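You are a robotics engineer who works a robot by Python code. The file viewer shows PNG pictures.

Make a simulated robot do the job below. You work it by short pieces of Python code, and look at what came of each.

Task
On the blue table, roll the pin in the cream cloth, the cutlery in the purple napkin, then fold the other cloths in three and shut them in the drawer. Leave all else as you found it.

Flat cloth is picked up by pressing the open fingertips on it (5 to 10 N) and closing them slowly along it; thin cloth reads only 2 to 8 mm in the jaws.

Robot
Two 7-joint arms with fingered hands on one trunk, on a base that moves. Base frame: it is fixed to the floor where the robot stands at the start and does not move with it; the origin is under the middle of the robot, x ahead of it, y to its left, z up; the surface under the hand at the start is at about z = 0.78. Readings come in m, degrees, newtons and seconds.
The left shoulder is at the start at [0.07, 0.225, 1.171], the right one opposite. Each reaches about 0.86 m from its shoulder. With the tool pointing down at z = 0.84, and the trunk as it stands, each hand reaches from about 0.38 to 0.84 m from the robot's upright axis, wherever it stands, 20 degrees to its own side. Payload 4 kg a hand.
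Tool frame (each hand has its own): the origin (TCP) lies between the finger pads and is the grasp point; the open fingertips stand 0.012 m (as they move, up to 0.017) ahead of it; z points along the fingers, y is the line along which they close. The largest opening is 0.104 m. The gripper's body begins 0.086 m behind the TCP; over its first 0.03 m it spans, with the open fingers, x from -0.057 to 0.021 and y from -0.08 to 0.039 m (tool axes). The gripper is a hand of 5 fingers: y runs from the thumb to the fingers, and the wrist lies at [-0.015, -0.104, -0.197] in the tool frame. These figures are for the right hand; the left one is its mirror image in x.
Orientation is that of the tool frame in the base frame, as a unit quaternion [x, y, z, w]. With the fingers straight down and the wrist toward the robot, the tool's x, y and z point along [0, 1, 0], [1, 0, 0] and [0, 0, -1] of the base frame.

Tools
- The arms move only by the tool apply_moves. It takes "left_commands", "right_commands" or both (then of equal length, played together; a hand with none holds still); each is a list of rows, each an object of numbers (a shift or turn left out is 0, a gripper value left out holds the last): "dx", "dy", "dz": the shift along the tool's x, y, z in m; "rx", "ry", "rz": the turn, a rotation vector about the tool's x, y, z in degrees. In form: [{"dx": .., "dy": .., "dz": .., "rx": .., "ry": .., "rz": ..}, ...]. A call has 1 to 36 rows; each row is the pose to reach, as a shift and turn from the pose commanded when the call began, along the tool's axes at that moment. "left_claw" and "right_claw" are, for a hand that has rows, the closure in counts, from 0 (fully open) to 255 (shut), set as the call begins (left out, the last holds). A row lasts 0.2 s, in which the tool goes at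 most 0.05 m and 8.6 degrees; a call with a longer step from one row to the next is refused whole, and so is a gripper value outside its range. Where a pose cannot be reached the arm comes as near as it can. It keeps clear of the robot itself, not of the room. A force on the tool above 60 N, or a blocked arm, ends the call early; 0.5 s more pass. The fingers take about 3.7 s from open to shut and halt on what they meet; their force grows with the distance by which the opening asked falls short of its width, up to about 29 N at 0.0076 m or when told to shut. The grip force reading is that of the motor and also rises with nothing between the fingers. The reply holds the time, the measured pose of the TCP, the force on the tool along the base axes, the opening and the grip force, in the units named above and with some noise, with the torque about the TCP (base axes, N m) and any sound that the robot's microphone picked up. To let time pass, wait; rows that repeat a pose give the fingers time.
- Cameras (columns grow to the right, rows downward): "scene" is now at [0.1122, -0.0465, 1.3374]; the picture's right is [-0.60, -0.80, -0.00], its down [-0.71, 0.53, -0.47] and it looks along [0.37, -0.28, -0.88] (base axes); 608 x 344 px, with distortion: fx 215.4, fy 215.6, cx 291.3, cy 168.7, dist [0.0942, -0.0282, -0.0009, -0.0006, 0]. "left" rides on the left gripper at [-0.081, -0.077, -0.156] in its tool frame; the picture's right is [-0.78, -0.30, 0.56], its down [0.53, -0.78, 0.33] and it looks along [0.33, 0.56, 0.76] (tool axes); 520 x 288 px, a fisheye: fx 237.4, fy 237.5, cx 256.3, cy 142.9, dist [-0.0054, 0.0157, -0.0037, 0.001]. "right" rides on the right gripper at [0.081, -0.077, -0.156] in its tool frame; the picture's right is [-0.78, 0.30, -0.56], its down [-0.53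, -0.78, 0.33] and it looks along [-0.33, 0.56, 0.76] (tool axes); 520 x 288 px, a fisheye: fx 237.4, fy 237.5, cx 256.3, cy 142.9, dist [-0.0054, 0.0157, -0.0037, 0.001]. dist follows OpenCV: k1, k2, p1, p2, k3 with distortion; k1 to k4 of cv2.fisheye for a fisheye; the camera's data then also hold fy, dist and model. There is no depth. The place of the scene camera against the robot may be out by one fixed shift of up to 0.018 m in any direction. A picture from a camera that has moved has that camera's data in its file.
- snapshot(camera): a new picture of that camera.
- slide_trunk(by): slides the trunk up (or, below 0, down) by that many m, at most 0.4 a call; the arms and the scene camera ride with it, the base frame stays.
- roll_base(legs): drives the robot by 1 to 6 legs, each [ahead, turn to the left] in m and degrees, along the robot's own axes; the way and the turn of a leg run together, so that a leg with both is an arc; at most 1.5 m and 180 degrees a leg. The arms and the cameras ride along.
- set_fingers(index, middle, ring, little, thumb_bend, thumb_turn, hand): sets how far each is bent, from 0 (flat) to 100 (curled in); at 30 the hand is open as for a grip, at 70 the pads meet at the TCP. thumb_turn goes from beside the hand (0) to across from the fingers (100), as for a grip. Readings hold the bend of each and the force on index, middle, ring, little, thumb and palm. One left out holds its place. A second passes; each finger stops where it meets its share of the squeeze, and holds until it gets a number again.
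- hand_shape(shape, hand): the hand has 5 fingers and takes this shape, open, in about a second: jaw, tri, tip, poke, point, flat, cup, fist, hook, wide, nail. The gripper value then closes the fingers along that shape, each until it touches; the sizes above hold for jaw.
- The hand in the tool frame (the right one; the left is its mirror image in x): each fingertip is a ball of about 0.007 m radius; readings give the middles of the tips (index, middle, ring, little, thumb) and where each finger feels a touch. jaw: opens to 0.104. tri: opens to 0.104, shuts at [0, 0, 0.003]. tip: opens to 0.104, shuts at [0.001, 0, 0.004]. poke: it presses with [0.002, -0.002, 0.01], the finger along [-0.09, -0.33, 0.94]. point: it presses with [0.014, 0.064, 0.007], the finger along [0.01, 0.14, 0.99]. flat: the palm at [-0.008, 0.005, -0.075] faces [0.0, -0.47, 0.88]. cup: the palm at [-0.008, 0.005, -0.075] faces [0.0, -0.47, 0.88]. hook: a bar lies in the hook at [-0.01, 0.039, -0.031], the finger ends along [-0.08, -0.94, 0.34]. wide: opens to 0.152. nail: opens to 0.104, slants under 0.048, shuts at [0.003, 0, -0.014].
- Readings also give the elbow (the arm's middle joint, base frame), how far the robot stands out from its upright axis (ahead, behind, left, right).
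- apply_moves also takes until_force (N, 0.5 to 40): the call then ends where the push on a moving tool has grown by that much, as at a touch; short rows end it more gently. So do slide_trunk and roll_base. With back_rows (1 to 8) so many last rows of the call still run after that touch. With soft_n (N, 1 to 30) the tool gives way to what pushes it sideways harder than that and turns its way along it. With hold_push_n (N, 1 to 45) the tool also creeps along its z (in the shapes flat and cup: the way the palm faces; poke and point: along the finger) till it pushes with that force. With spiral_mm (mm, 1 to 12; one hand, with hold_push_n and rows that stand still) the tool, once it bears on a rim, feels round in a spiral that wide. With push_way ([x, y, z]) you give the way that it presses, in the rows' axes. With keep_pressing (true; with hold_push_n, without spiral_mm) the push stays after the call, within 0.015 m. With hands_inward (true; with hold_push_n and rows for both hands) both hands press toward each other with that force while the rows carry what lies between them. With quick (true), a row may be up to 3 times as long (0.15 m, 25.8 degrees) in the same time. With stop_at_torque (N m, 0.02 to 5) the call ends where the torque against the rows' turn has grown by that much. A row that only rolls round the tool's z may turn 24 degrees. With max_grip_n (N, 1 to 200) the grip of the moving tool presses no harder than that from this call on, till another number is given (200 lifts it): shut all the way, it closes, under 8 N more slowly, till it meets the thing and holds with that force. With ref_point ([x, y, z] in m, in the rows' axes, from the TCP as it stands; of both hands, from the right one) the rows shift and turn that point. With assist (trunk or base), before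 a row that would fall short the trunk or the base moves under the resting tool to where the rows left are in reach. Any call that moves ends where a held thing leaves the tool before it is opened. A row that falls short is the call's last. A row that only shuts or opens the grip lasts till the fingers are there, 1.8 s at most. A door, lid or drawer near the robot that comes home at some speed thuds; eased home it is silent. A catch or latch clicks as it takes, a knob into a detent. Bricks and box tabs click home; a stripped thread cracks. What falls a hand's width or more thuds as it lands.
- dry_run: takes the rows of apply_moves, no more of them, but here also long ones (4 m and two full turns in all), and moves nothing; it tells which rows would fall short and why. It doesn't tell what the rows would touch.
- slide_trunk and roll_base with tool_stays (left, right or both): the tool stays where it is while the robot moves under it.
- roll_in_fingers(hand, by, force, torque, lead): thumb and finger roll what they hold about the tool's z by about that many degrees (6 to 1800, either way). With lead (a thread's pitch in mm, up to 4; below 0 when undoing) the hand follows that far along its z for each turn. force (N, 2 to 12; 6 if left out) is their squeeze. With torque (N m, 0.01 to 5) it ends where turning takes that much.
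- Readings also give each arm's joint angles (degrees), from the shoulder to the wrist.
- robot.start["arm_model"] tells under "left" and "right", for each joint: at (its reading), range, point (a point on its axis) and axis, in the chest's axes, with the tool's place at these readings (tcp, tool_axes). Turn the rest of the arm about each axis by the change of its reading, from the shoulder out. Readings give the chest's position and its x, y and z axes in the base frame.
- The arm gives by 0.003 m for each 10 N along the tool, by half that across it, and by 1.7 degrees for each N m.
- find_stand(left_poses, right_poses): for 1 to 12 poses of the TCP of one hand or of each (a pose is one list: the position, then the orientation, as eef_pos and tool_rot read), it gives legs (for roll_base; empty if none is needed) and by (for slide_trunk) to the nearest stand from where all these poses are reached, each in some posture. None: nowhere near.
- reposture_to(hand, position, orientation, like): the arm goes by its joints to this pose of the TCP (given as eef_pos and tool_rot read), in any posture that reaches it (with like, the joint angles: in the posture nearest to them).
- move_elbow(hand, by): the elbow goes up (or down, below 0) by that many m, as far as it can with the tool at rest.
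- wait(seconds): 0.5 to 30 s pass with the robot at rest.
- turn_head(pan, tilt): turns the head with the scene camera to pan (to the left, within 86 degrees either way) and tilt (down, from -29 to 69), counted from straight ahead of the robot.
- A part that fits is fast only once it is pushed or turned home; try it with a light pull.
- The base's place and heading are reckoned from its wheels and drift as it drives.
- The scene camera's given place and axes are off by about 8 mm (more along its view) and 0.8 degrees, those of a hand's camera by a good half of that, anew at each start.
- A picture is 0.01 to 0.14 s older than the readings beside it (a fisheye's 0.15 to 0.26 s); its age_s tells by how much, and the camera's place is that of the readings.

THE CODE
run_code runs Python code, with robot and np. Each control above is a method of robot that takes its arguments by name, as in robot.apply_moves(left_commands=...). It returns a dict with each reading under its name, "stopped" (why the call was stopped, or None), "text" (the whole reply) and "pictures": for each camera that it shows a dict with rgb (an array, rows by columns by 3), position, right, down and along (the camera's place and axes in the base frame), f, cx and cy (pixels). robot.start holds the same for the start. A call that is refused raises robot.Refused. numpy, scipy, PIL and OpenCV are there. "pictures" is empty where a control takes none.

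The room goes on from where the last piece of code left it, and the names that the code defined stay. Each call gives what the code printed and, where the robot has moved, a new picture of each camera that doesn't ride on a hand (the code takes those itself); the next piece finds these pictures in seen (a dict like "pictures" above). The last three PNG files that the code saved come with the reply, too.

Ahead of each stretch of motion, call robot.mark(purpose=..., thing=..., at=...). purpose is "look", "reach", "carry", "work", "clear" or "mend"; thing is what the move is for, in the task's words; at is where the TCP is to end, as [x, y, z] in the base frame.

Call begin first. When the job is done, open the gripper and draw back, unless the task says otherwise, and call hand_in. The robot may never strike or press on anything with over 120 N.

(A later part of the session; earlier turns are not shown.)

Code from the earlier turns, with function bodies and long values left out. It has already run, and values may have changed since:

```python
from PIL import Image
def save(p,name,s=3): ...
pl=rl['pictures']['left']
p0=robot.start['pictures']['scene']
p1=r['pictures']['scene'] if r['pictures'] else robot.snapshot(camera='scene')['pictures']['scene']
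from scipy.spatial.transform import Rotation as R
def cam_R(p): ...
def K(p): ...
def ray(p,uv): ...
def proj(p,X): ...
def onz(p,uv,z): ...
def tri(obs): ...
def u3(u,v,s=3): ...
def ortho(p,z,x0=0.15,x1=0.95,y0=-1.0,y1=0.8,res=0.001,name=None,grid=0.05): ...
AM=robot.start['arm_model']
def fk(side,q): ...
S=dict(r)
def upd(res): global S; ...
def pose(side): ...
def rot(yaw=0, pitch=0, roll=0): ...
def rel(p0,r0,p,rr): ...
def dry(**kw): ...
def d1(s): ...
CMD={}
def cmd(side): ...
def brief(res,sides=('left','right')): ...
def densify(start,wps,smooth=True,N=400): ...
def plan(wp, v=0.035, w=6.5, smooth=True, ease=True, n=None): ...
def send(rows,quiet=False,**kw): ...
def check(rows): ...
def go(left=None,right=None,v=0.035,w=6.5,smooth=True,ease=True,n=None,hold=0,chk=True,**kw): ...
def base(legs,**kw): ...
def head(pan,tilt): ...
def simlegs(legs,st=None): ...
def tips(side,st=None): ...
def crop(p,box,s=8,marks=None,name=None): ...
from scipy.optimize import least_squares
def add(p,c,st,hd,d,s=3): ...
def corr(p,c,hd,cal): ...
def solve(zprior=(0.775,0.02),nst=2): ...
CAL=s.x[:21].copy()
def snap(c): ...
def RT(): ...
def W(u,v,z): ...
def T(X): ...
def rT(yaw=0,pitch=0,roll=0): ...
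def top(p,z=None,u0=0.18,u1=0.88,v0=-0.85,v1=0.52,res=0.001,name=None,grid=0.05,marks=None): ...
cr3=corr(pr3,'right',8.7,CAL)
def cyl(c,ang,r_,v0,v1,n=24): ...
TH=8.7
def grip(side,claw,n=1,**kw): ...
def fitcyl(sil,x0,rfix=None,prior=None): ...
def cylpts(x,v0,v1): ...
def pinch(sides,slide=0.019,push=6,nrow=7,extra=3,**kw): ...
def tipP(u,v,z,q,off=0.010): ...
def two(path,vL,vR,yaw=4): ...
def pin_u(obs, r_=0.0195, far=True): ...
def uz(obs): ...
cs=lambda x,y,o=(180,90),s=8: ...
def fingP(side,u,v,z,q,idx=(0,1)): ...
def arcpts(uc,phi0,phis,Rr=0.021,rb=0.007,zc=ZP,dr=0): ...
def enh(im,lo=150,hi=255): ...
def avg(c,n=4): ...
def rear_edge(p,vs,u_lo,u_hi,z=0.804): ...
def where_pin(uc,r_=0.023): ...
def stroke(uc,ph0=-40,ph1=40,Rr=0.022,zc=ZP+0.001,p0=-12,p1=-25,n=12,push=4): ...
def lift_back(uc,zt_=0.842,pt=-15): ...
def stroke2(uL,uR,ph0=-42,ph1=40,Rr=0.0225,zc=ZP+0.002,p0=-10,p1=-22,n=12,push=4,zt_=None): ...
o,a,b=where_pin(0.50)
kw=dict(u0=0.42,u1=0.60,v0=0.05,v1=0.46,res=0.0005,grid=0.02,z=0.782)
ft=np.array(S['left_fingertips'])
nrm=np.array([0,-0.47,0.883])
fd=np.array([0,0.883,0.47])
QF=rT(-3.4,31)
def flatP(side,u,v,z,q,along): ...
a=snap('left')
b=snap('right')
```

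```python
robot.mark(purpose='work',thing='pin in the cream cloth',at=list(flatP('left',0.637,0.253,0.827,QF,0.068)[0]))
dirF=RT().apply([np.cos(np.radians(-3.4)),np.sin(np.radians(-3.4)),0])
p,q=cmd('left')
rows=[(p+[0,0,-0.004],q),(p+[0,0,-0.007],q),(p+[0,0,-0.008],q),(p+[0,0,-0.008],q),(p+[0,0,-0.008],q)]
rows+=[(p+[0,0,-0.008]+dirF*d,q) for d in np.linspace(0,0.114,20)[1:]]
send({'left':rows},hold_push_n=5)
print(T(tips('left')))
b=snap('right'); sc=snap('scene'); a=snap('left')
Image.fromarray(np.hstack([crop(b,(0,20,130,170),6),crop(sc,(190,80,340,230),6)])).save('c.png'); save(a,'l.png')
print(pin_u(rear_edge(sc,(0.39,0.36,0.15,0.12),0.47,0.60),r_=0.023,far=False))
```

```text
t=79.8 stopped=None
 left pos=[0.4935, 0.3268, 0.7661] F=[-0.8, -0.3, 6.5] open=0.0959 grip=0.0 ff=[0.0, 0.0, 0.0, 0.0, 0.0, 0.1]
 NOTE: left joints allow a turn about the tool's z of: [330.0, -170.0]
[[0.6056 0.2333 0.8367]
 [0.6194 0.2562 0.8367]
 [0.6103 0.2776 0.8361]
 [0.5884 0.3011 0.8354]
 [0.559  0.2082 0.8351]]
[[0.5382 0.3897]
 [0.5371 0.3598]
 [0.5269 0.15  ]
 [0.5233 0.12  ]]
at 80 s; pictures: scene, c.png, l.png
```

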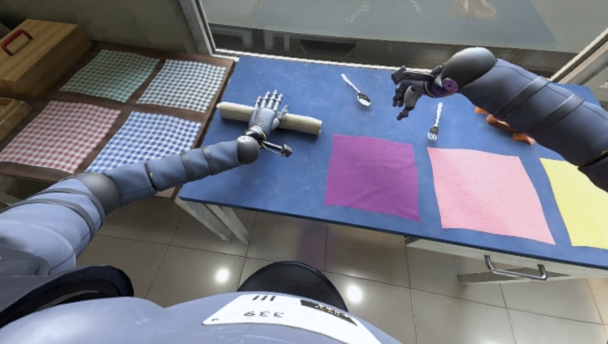

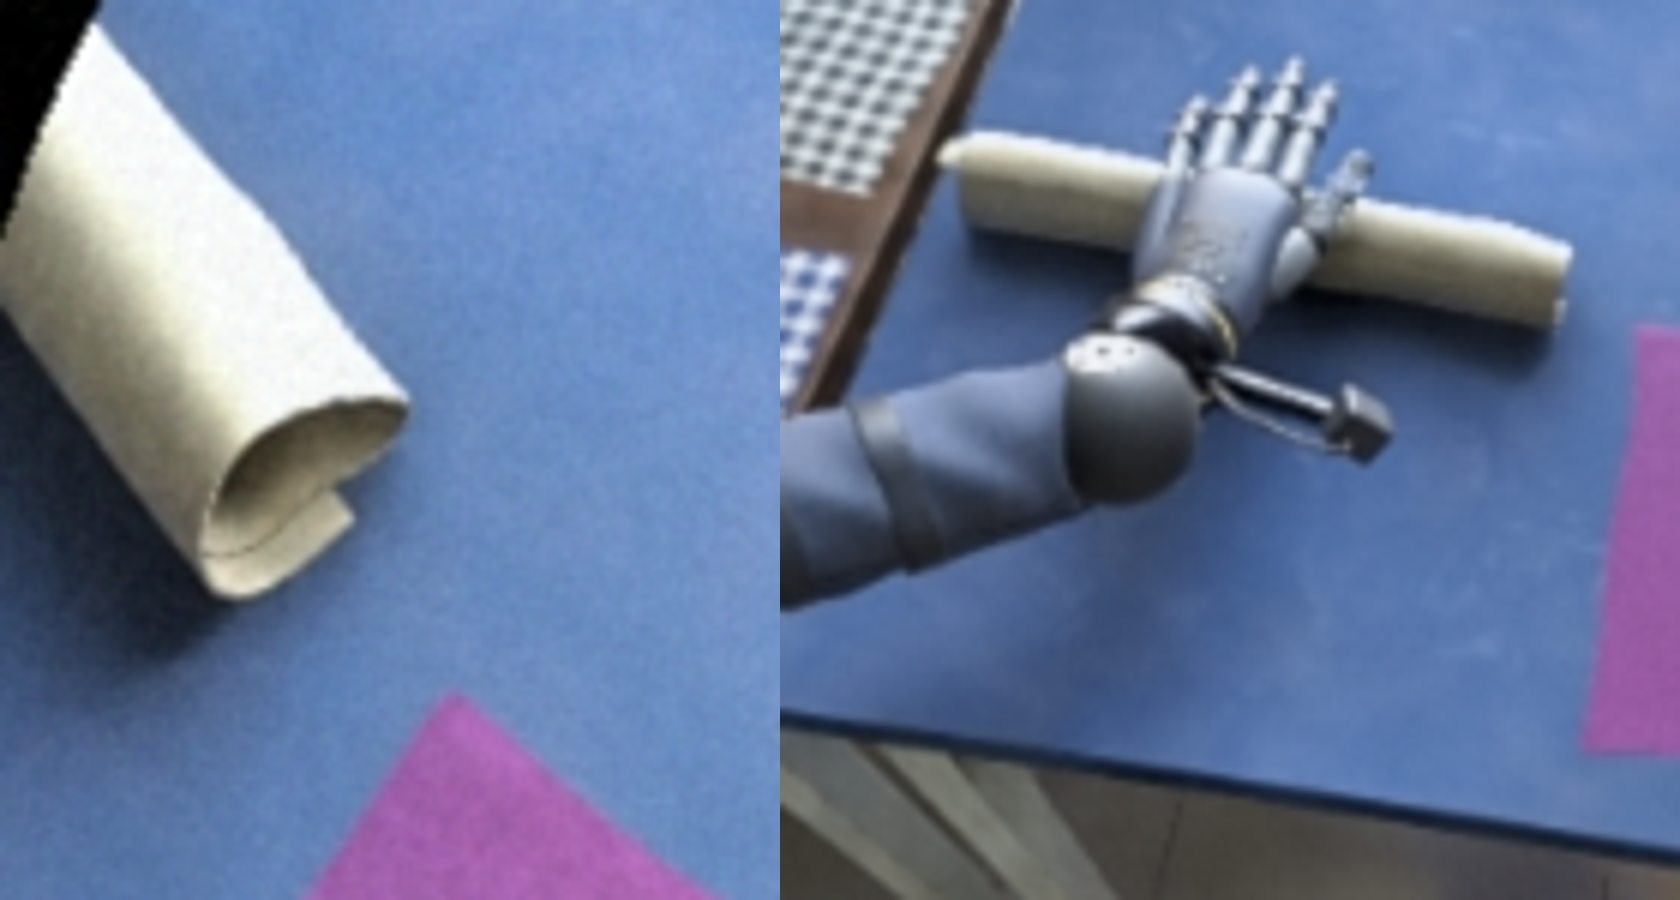

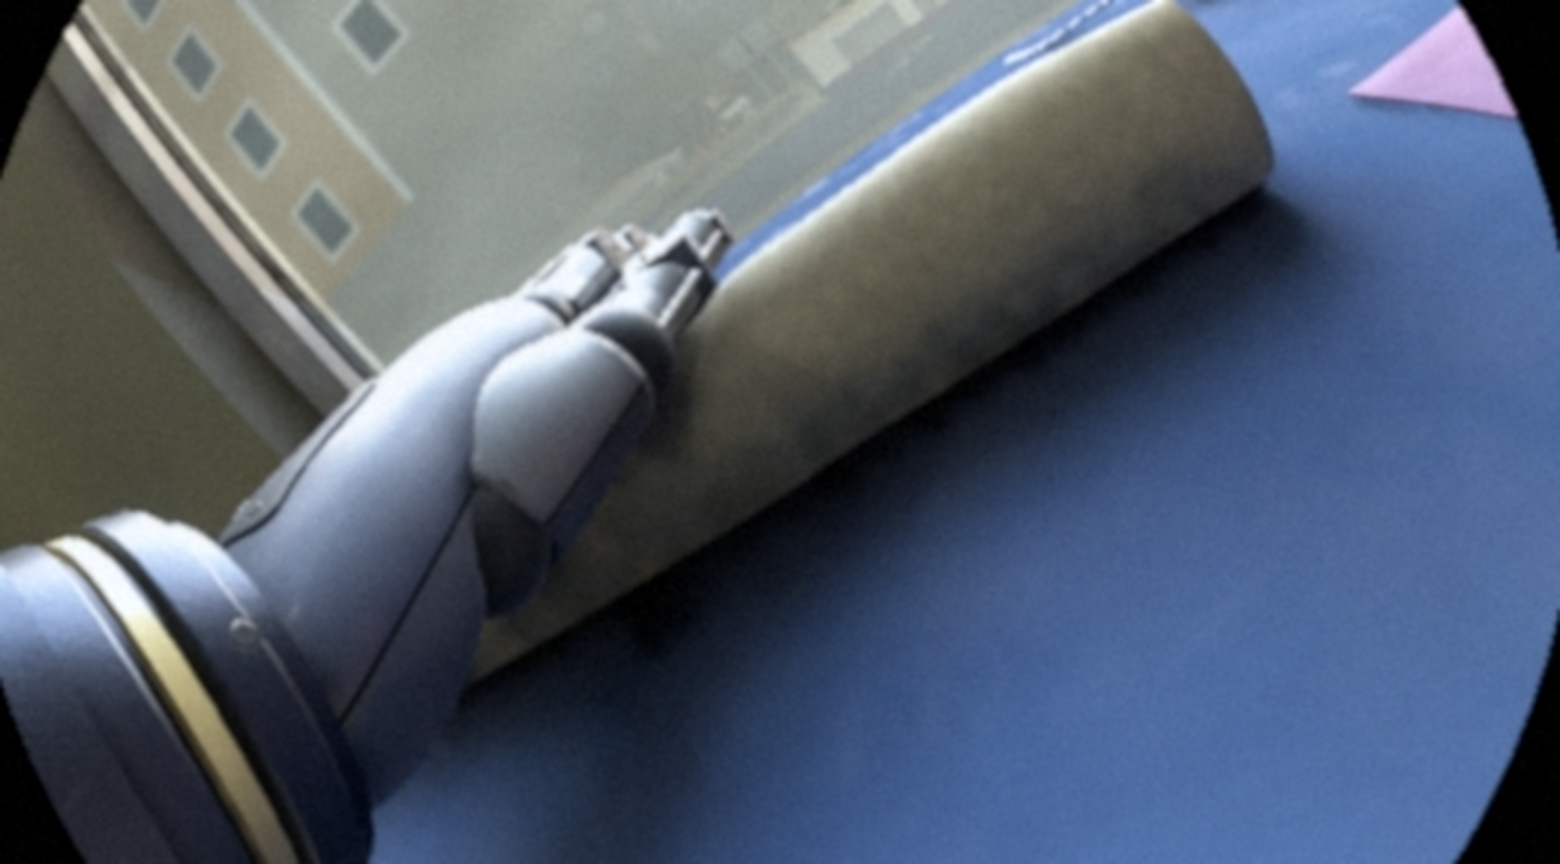

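```python
print('corner',T(onz(b,[cs(355,520,(0,20),6)],0.782)))
p,q=cmd('left')
rows=[(p+dirF*d,q) for d in np.linspace(0,0.054,13)[1:]]
send({'left':rows},hold_push_n=5)
print(T(tips('left')))
b=snap('right'); sc=snap('scene'); a=snap('left')
Image.fromarray(np.hstack([crop(b,(0,20,130,170),6),crop(sc,(190,70,340,220),6)])).save('c.png'); save(a,'l.png')
print(pin_u(rear_edge(sc,(0.39,0.36,0.15,0.12),0.49,0.62),r_=0.023,far=False))
```

```text
corner [[0.5334 0.085  0.782 ]]
t=82.8 stopped=None
 left pos=[0.5467, 0.3307, 0.767] F=[-1.6, 1.1, 5.6] open=0.0959 grip=0.1 ff=[0.0, 0.0, 0.0, 0.1, 0.0, 0.0]
 NOTE: left joints allow a turn about the tool's z of: [330.0, -170.0]
[[0.659  0.2288 0.8373]
 [0.6729 0.2517 0.8373]
 [0.6638 0.2731 0.8368]
 [0.642  0.2966 0.8362]
 [0.6138 0.2068 0.8366]]
[[0.5607 0.3897]
 [0.5592 0.3598]
 [0.5453 0.15  ]
 [0.5392 0.12  ]]
at 83 s; pictures: scene, c.png, l.png
```

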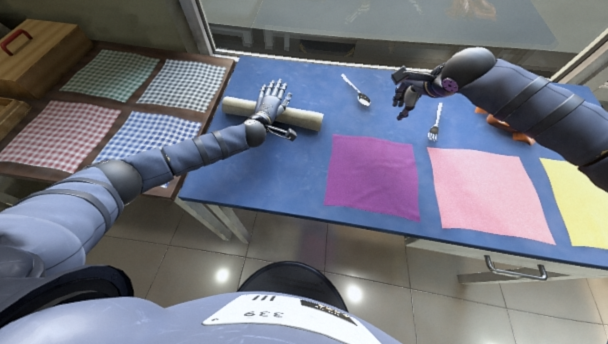

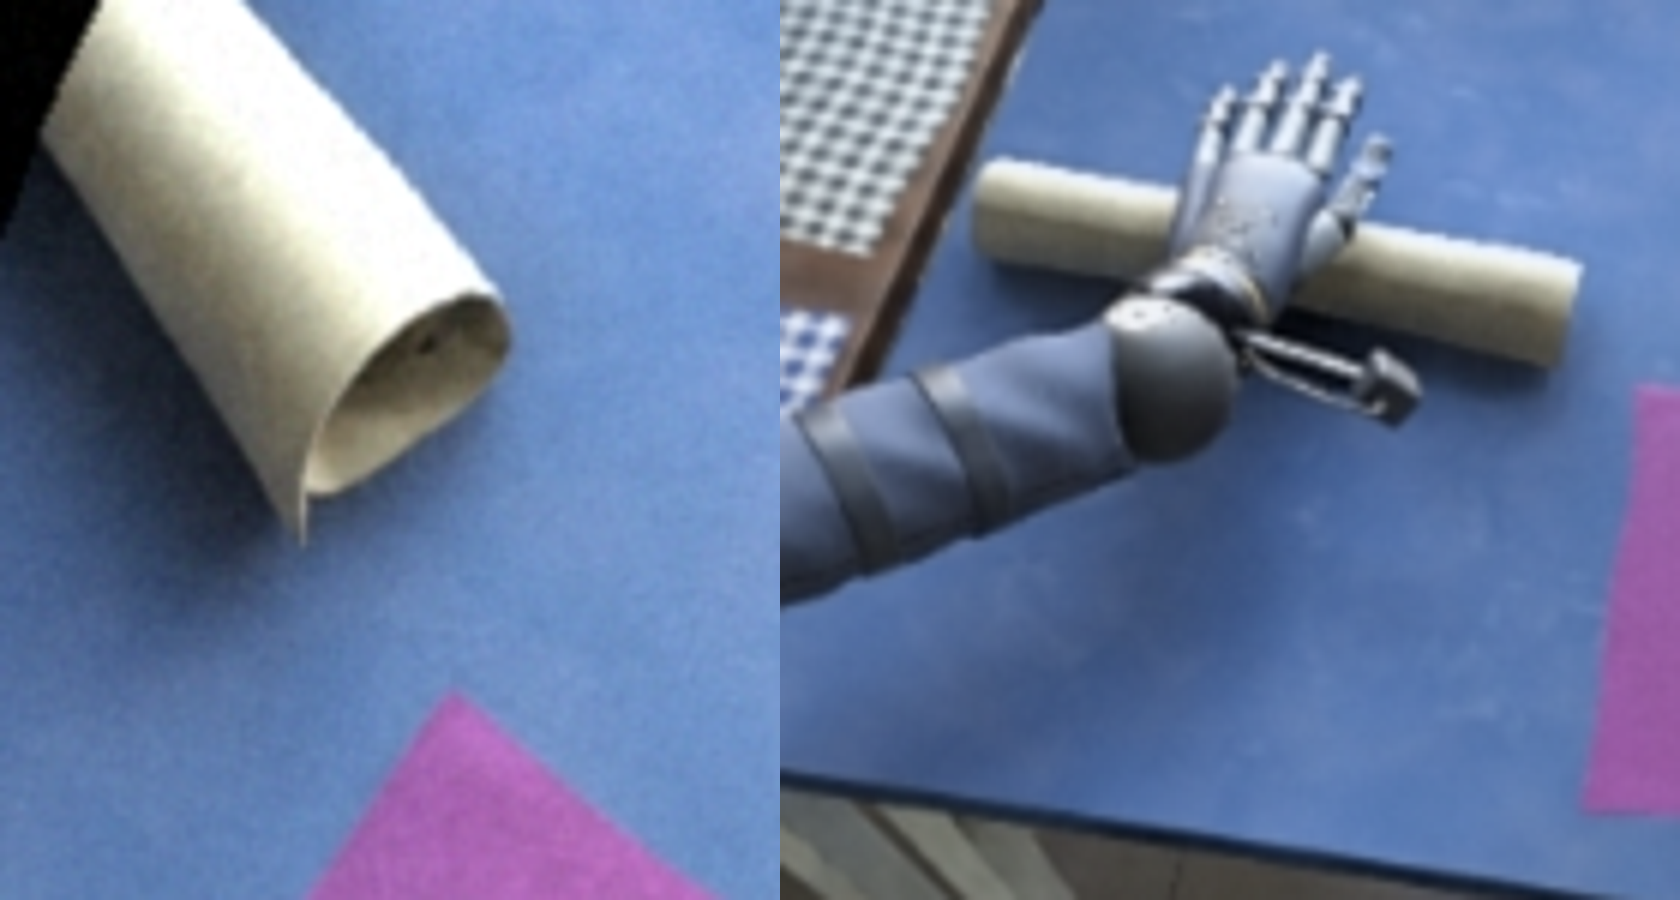

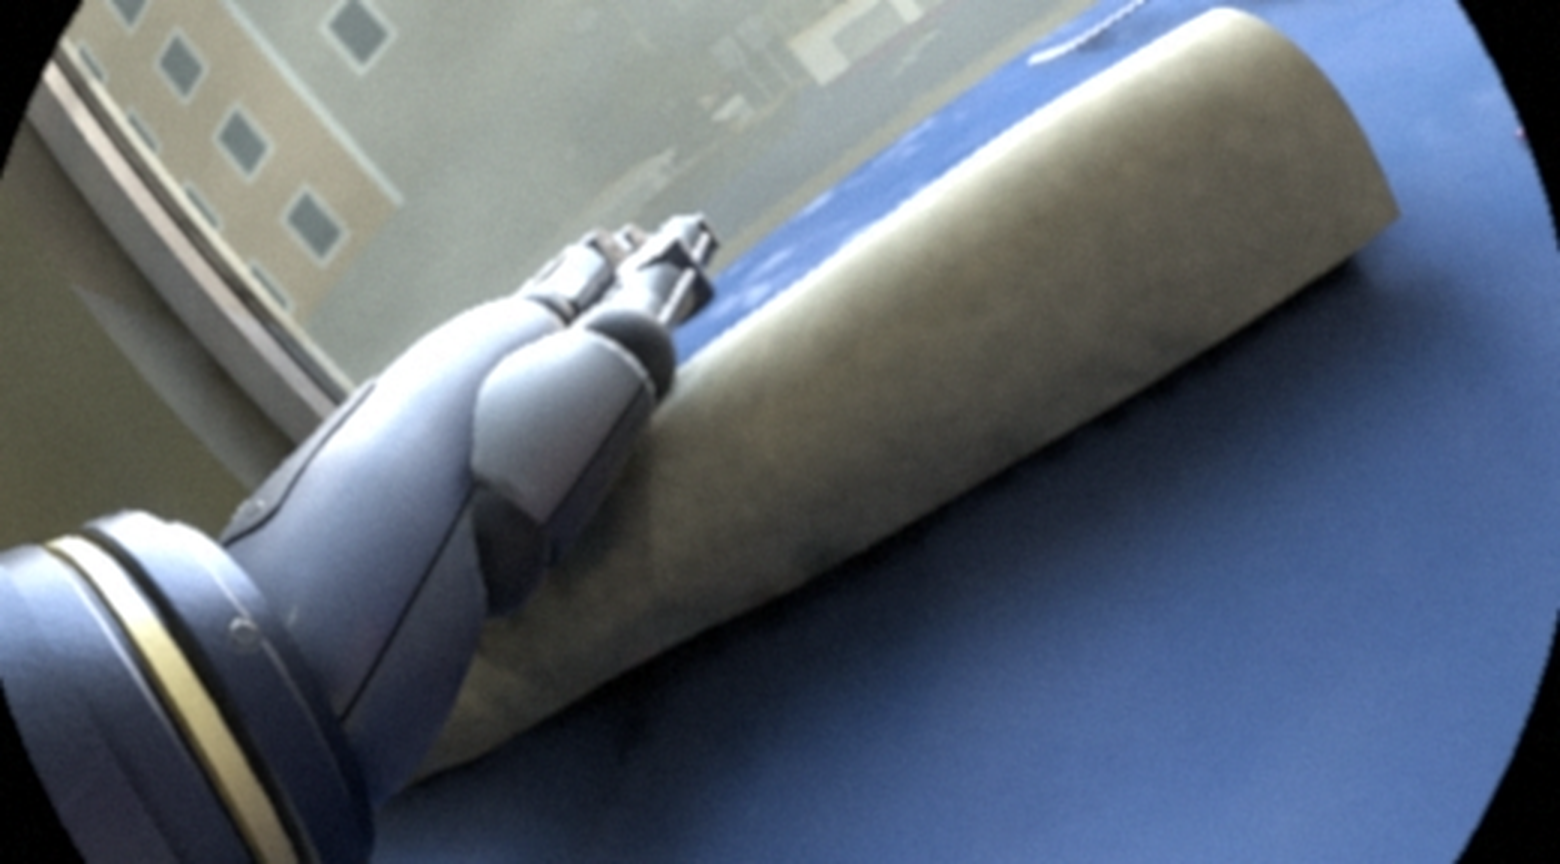

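```python
robot.mark(purpose='clear',thing='pin in the cream cloth',at=list(cmd('left')[0]+[0,0,0.05]))
p,q=cmd('left')
send({'left':[(p+[0,0,z],q) for z in (0.001,0.002,0.003,0.005,0.008,0.014,0.024,0.036,0.046,0.05)]})
def rollpos():
    sc=snap('scene'); return pin_u(rear_edge(sc,(0.40,0.38,0.14,0.12),0.45,0.66),r_=0.023,far=False)[:,0]
print(rollpos())
upd(robot.wait(seconds=2)); print(rollpos())
b=snap('right'); sc=snap('scene'); a=snap('left')
Image.fromarray(np.hstack([crop(b,(0,0,130,150),6),crop(sc,(190,70,340,220),6)])).save('c.png'); save(a,'l.png')
```

```text
t=85.1 stopped=None
 left pos=[0.5466, 0.3312, 0.8157] F=[0.2, -0.4, 2.4] open=0.0959 grip=0.0 ff=[0.0, 0.0, 0.0, 0.1, 0.0, 0.1]
 NOTE: left joints allow a turn about the tool's z of: [330.0, -170.0]
[0.5633 0.5741 0.5402 0.5371]
[0.5633 0.5741 0.5402 0.5371]
at 87 s; pictures: scene, c.png, l.png
```

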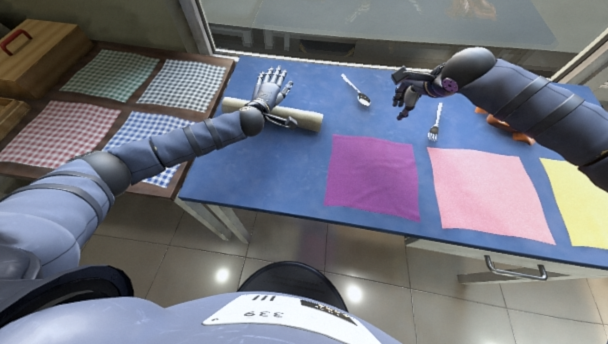

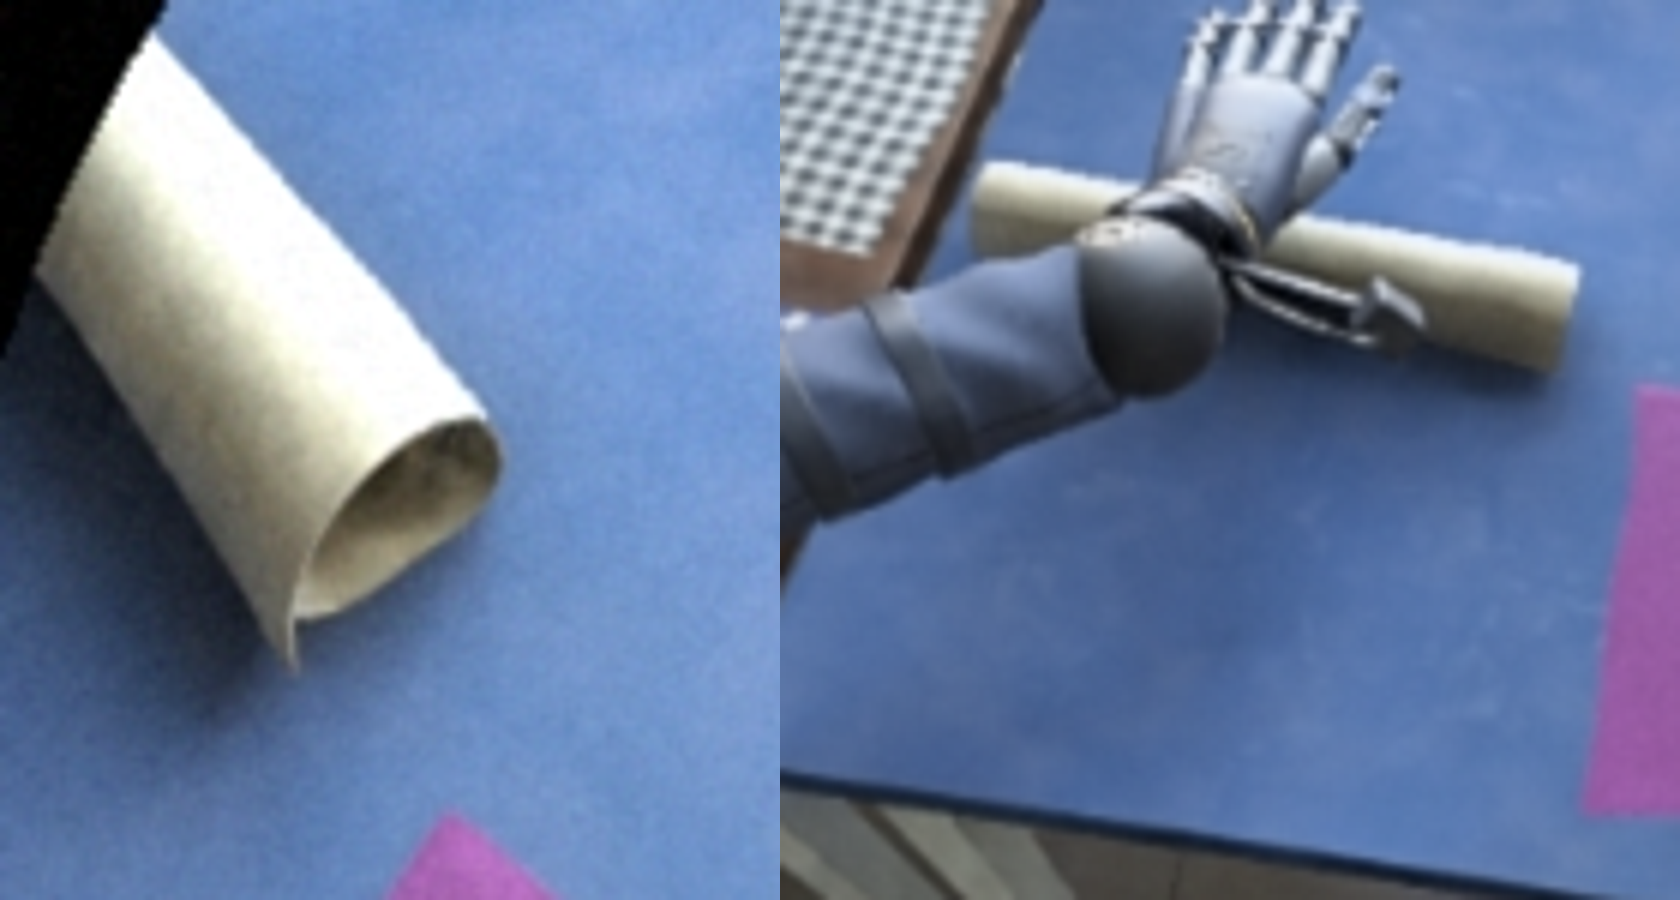

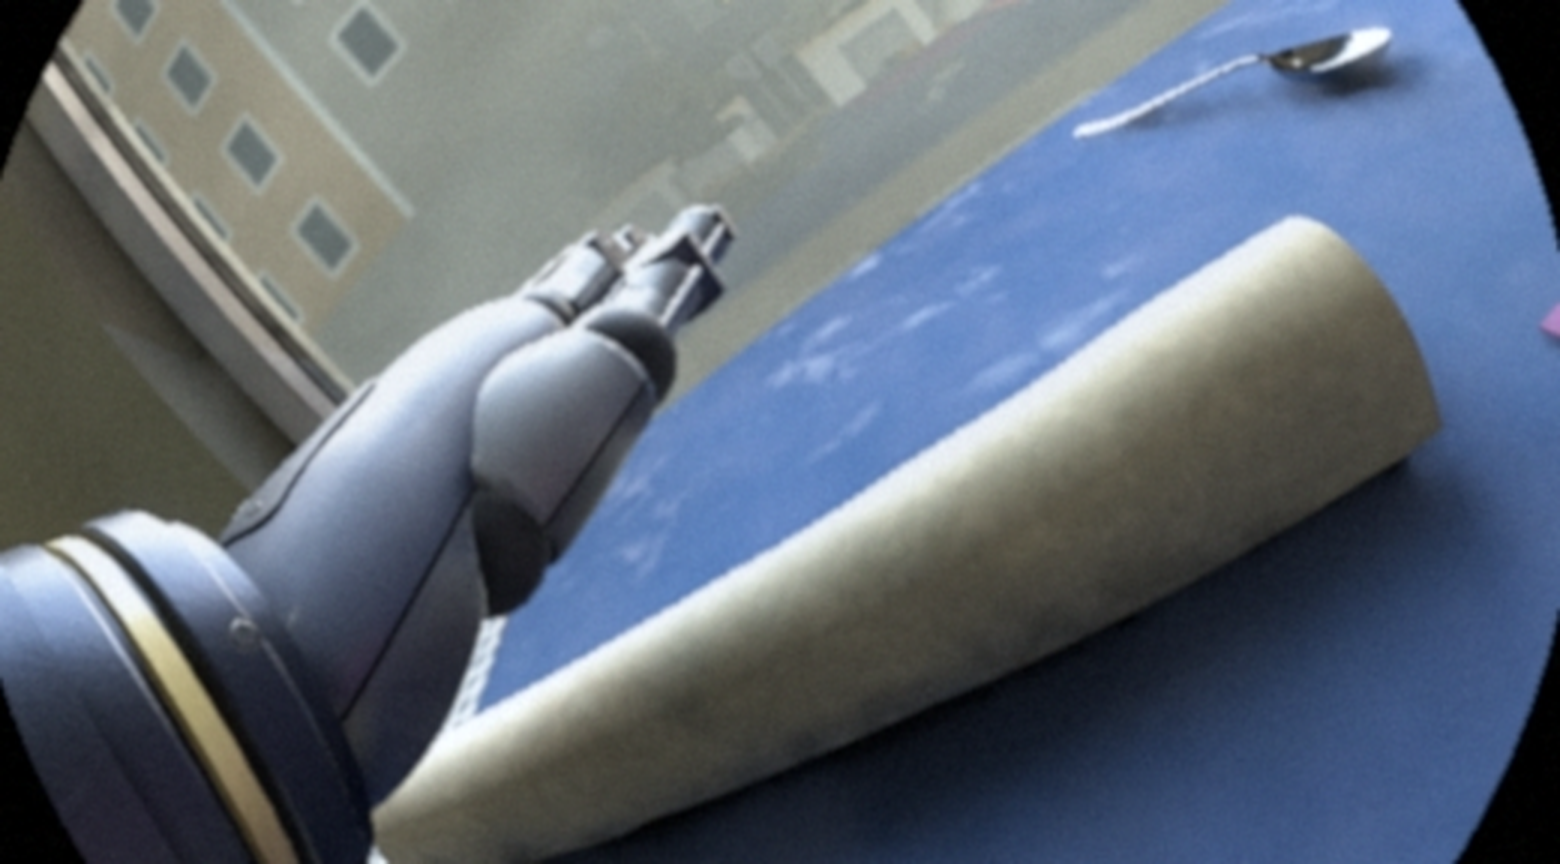

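```python
a=avg('left'); b=avg('right'); sc=avg('scene'); cl0=corr(pl,'left',0,CAL)
A=crop(a,(350,0,480,60),10); B=crop(b,(180,10,250,120),10)
im=np.zeros((1100,2000,3),np.uint8); im[:600,:1300]=A; im[:,1300:]=B; im[600:1100,:500]=crop(sc,(330,65,380,115),10); im[600:1100,500:1000]=crop(sc,(410,95,460,145),10)
Image.fromarray(im).save('c.png')
kw=dict(u0=0.22,u1=0.86,v0=-0.40,v1=0.10,res=0.0007,grid=0.02,z=0.782)
Image.fromarray(np.hstack([top(sc,**kw),top(b,**kw)])).save('t.png')
```

```text
at 87 s; pictures: c.png, t.png
```

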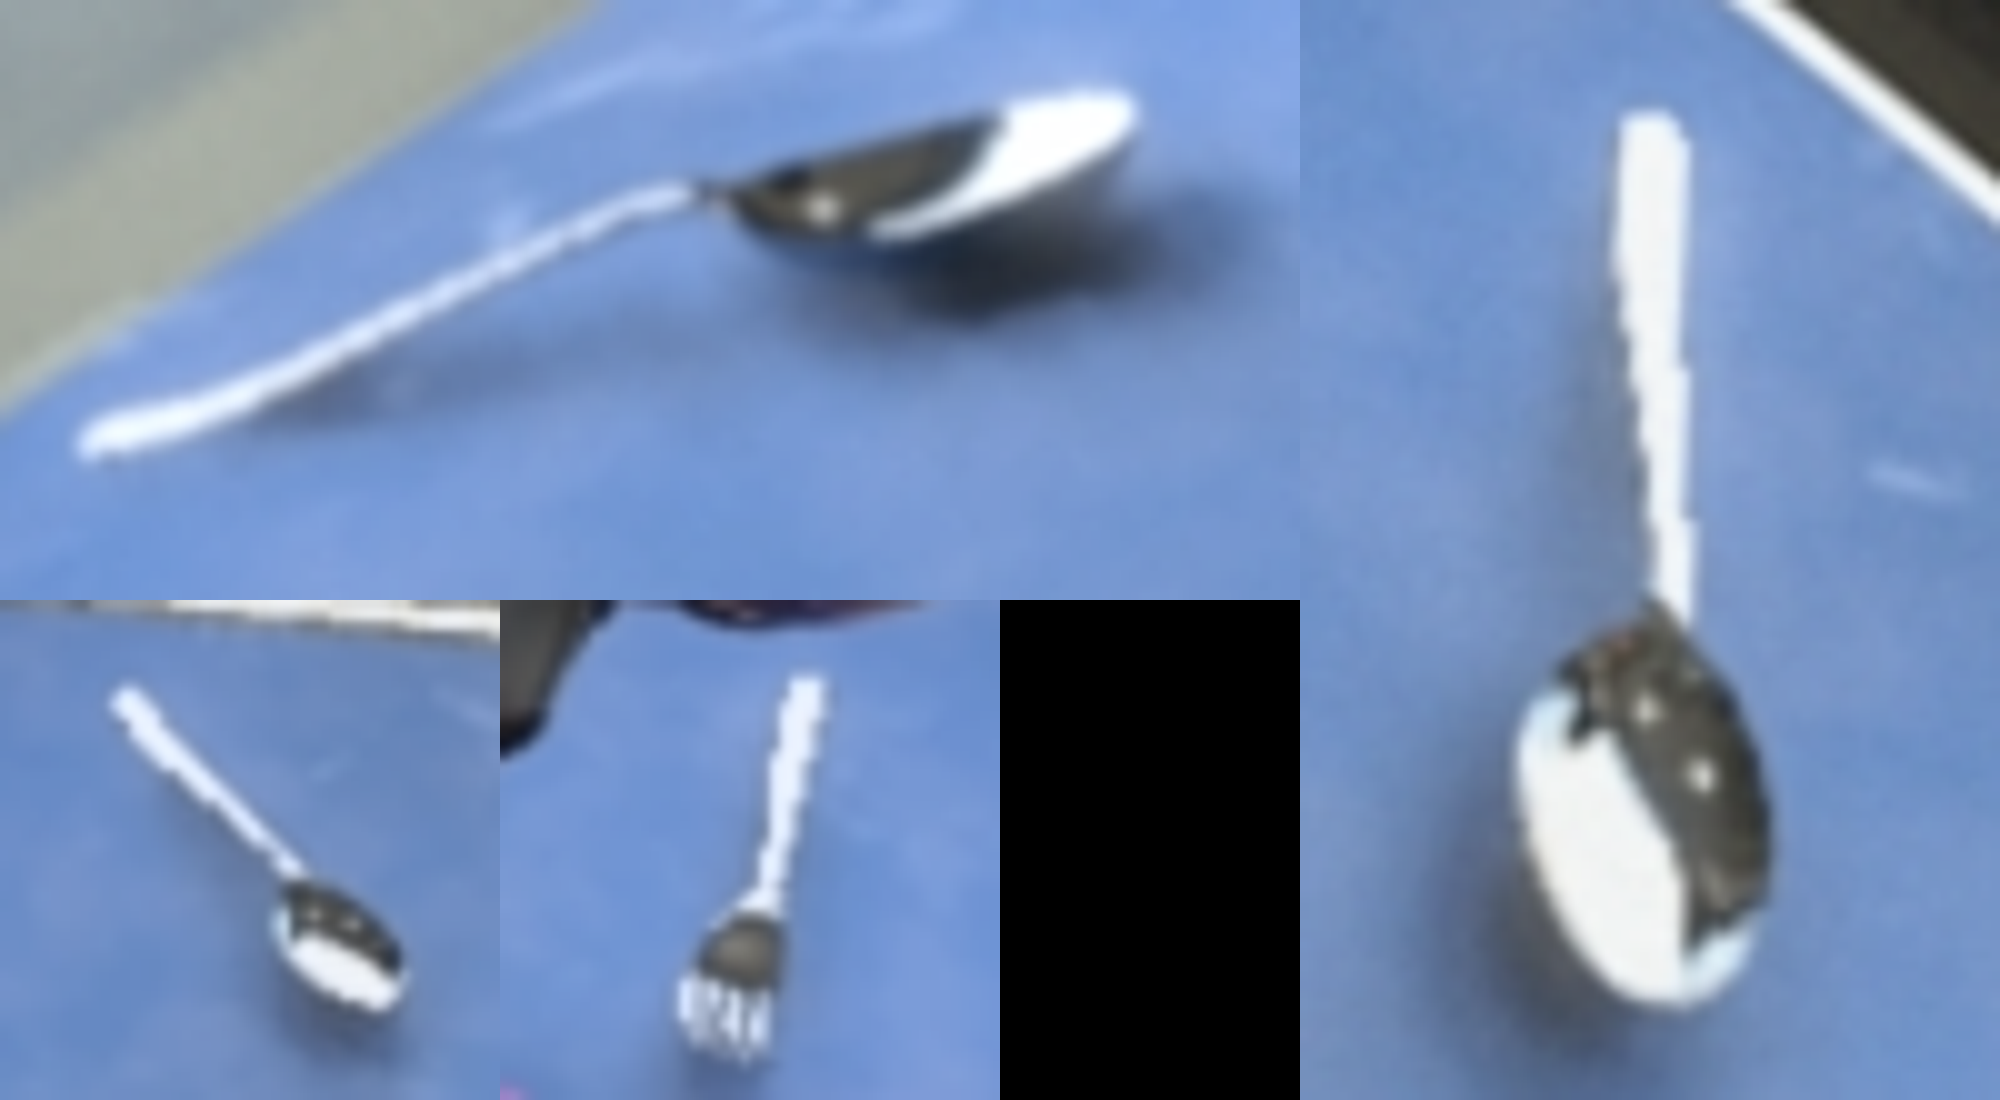

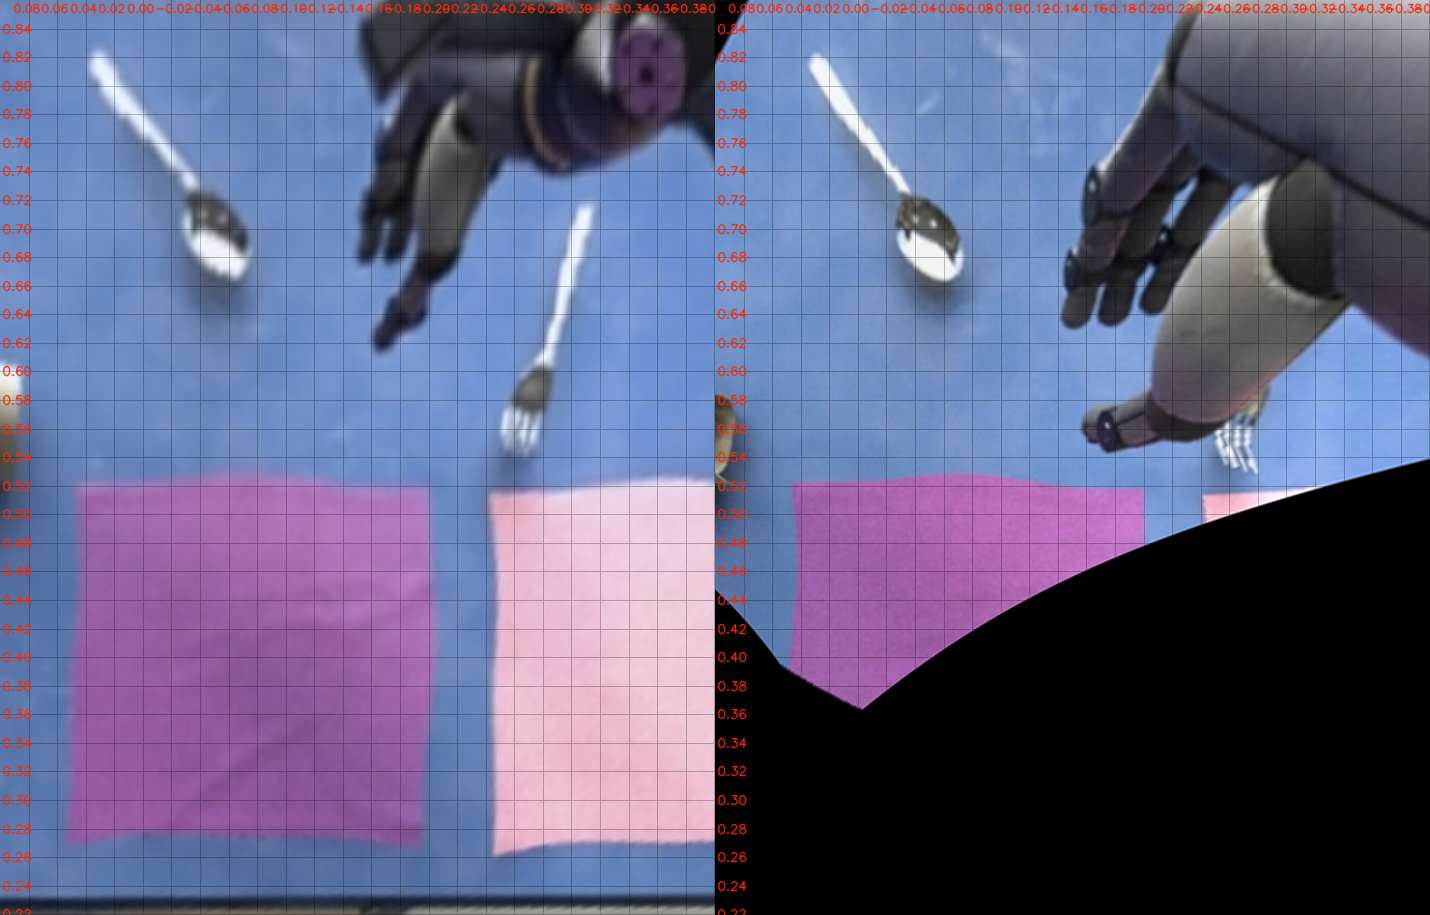

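```python
ca=lambda x,y:cs(x,y,(350,0),10); cb=lambda x,y:cs(x-1300,y,(180,10),10); c1=lambda x,y:cs(x,y-600,(330,65),10); c2=lambda x,y:cs(x-500,y-600,(410,95),10)
SP={}
for k,o in dict(end=[(a,ca(85,448)),(b,cb(1648,118)),(sc,c1(122,692))],neck=[(a,ca(730,198)),(b,cb(1670,620)),(sc,c1(297,880))],tip=[(a,ca(1133,105)),(b,cb(1680,1005)),(sc,c1(392,1002))]).items():
    X,e=tri(o); SP[k]=T(X); print('spoon',k,T(X),np.round(e,4))
c0=corr(p0,'scene',0,CAL); cc1=corr(p1,'scene',0,CAL)
FK={}
for k,o in dict(end=[(sc,c2(810,680)),(cl0,u3(1084,391)),(cr3,u3(961,256))],neck=[(sc,c2(768,895)),(cl0,u3(1141,522)),(cr3,u3(910,307))],tip=[(sc,c2(722,1055)),(cl0,u3(1178,634)),(b,u3(872,806))]).items():
    X,e=tri(o); FK[k]=T(X); print('fork',k,T(X),np.round(e,4))
for D in (SP,FK):
    d=D['end']-D['tip']; print(np.linalg.norm(d),np.degrees(np.arctan2(d[1],d[0])))
print('robot',T([*S['robot x, y, heading'][:2],0]))
def ik(side,p,q,base_=(0,0,0),zc=1.17,seeds=6,q0=None):
    # p,q in base frame; base_=(x,y,heading)
    Rb=R.from_euler('z',base_[2],degrees=True); pl_=Rb.inv().apply(np.array(p)-[base_[0],base_[1],zc]); ql=(Rb.inv()*q).as_matrix()
    rg=np.array(AM[side]['range']); best=None; rs=np.random.RandomState(0)
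    for i in range(seeds):
        x0=np.array(q0 if q0 is not None else S[side+'_joint angles'],float) if i==0 else rs.uniform(rg[:,0],rg[:,1])
        x0=np.clip(x0,rg[:,0]+1,rg[:,1]-1)
        def f(x):
            P,M,_=fk(side,x); return np.r_[P-pl_,0.2*R.from_matrix(M@ql.T).as_rotvec(),1e-6*(x-x0)]
        s=least_squares(f,x0,bounds=(rg[:,0],rg[:,1]))
        if best is None or s.cost<best.cost: best=s
        if np.linalg.norm(s.fun[:6])<1e-3: break
    return np.linalg.norm(best.fun[:6]),best.x.round(0)
def reach(side,p,q,uvh,zc=1.17):
    b_=W(uvh[0],uvh[1],0); Rb=R.from_euler('z',uvh[2]+TH,degrees=True)
    w=np.array(p)+q.apply([0.015 if side=='left' else -0.015,-0.104,-0.197]); sh=np.array([b_[0],b_[1],zc])+Rb.apply([0.07,0.225 if side=='left' else -0.225,0])
    return round(float(np.linalg.norm(w-sh)),3)
for st in [(-0.083,0.097,-45),(-0.02,0.0,-30),(0,-0.09,-12),(-0.02,-0.07,-20),(-0.03,-0.08,-22)]:
    print(st,reach('left',W(0.735,-0.025,0.792),rT(-56),st),reach('right',W(0.625,-0.285,0.792),rT(73),st))
```

```text
spoon end [0.8239 0.0334 0.779 ] [0.0008 0.0013 0.0005]
spoon neck [ 0.7121 -0.0337  0.794 ] [0.0005 0.0007 0.0012]
spoon tip [ 0.6603 -0.0677  0.793 ] [0.0016 0.0012 0.0016]
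fork end [ 0.7144 -0.3102  0.7817] [0.0007 0.0013 0.0012]
fork neck [ 0.6065 -0.2779  0.7897] [0.0014 0.0018 0.0006]
fork tip [ 0.5281 -0.2502  0.8025] [0.0023 0.0018 0.0026]
0.19276611811410918 31.72124721305027
0.19683417747451948 -17.85120785235647
robot [-0.0833  0.0966  0.    ]
(-0.083, 0.097, -45) 0.608 0.867
(-0.02, 0.0, -30) 0.573 0.722
(0, -0.09, -12) 0.604 0.618
(-0.02, -0.07, -20) 0.597 0.67
(-0.03, -0.08, -22) 0.599 0.687
at 87 s; pictures: none, as the robot has not moved
```

```python
robot.mark(purpose='reach',thing='cutlery',at=list(W(0.735,-0.02,0.85)))
go(left=[(W(0.55,0.27,0.90),rT(-30,5))],right=[(W(0.50,-0.12,0.90),rT(40,0))],v=0.04,quiet=True)
upd(robot.hand_shape(shape='tri',hand='left')); upd(robot.hand_shape(shape='tri',hand='right'))
print(S['left_fingertips'],S['right_fingertips'],S['stands out'])
def uvh():
    x,y,h=S['robot x, y, heading']; return np.r_[T([x,y,0])[:2],h-TH]
def legs_to(u,v,h,back=False):
    c=uvh(); d=np.array([u,v])-c[:2]; a=np.degrees(np.arctan2(d[1],d[0])); L=np.linalg.norm(d)
    if back: a=(a+360)%360-180; L=-L
    return [[0,float(a-c[2])],[float(L),0],[0,float(h-a)]]
L=legs_to(0.0,-0.085,-10); print(L)
base(L); print(uvh())
sc=head(5,58); top(sc,name='t.png',v0=-0.85,v1=0.5);
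```

```text
[[-0.0093, 0.0584, 0.0038], [0.0092, 0.0592, 0.0046], [0.025, -0.0066, -0.0553], [0.0364, -0.0087, -0.0616], [0.0001, -0.0597, 0.0004]] [[0.0081, 0.0581, 0.0026], [-0.0089, 0.0577, 0.0042], [-0.0256, -0.0088, -0.0521], [-0.0373, -0.0079, -0.0566], [0.0004, -0.0581, 0.0021]] [0.7, 0.27, 0.52, 0.56]
[[0, -65.24969274478768], [0.19982878989943223, 0], [0, 55.349692744787674]]
t=98.1 stopped=None
 left pos=[0.648, 0.0626, 0.9007] F=[-0.2, 0.6, 0.0] open=0.0954 grip=0.1 ff=[0.0, 0.0, 0.1, 0.0, 0.0, 0.0]
 right pos=[0.5846, -0.3247, 0.9013] F=[0.8, -1.0, -0.1] open=0.0981 grip=0.1 ff=[0.0, 0.0, 0.0, 0.0, 0.0, 0.1]
[0.0114, -0.0819, -2.5]
[ -0.0011  -0.0827 -11.2   ]
at 99 s; pictures: scene, t.png
```

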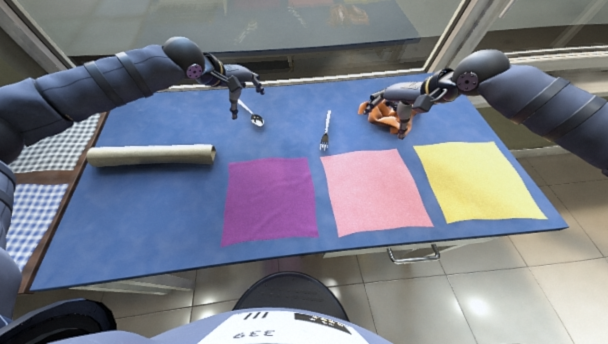

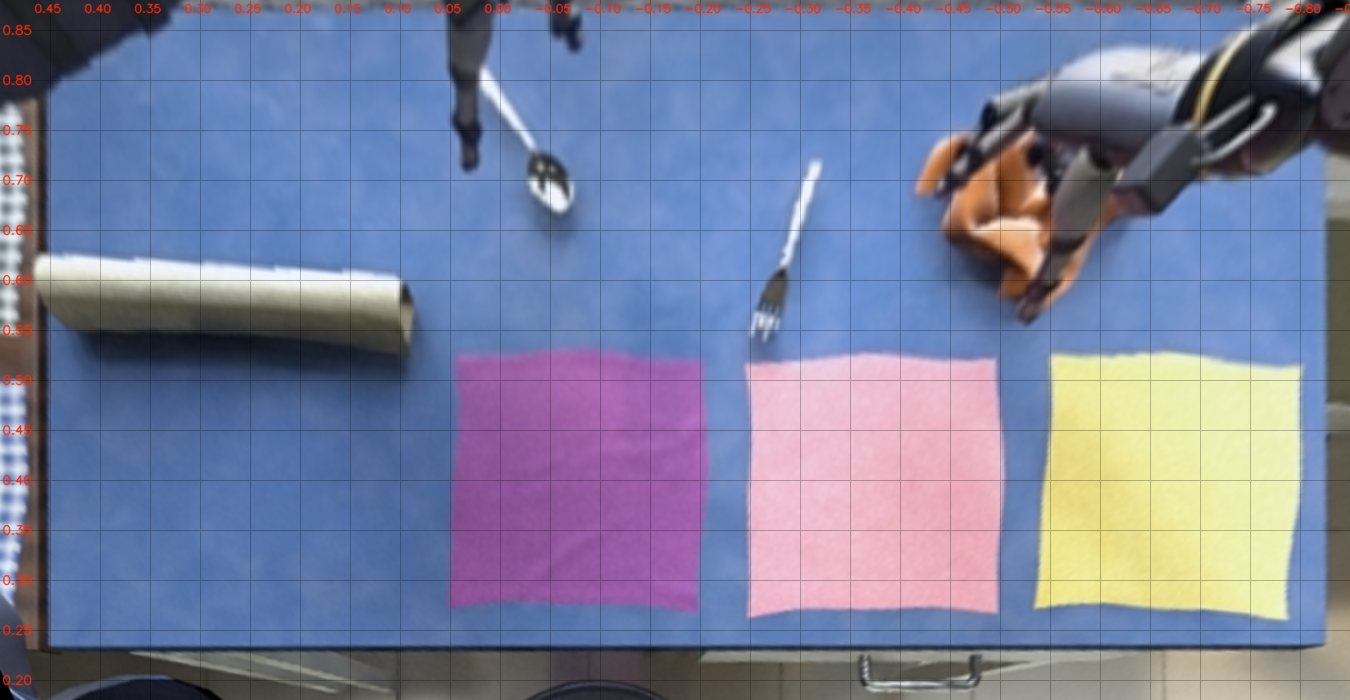

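```python
a1=avg('left',3); b1=avg('right',3); sc1=avg('scene',3)
QS=rT(-58.3); QK=rT(72.1)
gs=np.array([0.7385,-0.021]); gk=np.array([0.627,-0.287])
go(left=[(W(*gs,0.828),QS)],right=[(W(*gk,0.828),QK)],left_claw=170,right_claw=170,v=0.035)
print(S['left_fingertips'],S['right_fingertips'],S['left_elbow'],S['right_elbow'])
a2=avg('left',3); b2=avg('right',3)
Image.fromarray(np.vstack([crop(a1,(130,0,520,230),4),crop(a2,(130,40,520,270),4)])).save('l.png')
Image.fromarray(np.vstack([crop(b1,(0,0,390,230),4),crop(b2,(0,40,390,270),4)])).save('r.png')
```

```text
t=104.3 stopped=None
 left pos=[0.7328, 0.0915, 0.8284] F=[0.1, -1.2, 0.6] open=0.0351 grip=0.0 ff=[0.0, 0.1, 0.0, 0.0, 0.0, 0.0]
 right pos=[0.6631, -0.1884, 0.8282] F=[0.5, -2.3, 0.4] open=0.0329 grip=0.1 ff=[0.1, 0.0, 0.1, 0.0, 0.0, 0.0]
 NOTE: left joints allow a turn about the tool's z of: [20.0, -120.0] | right joints allow a turn about the tool's z of: [170.0, -10.0]
[[-0.0091, 0.0237, 0.0041], [0.0085, 0.0251, 0.0044], [0.025, -0.0066, -0.0553], [0.0351, -0.0075, -0.0615], [0.0, -0.0255, 0.0034]] [[0.0088, 0.0243, 0.0031], [-0.0081, 0.0237, 0.0036], [-0.0246, -0.0063, -0.0548], [-0.0359, -0.0084, -0.062], [-0.0004, -0.0259, 0.0034]] [0.379, 0.263, 1.072] [0.371, -0.398, 1.064]
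at 104 s; pictures: scene, l.png, r.png
```

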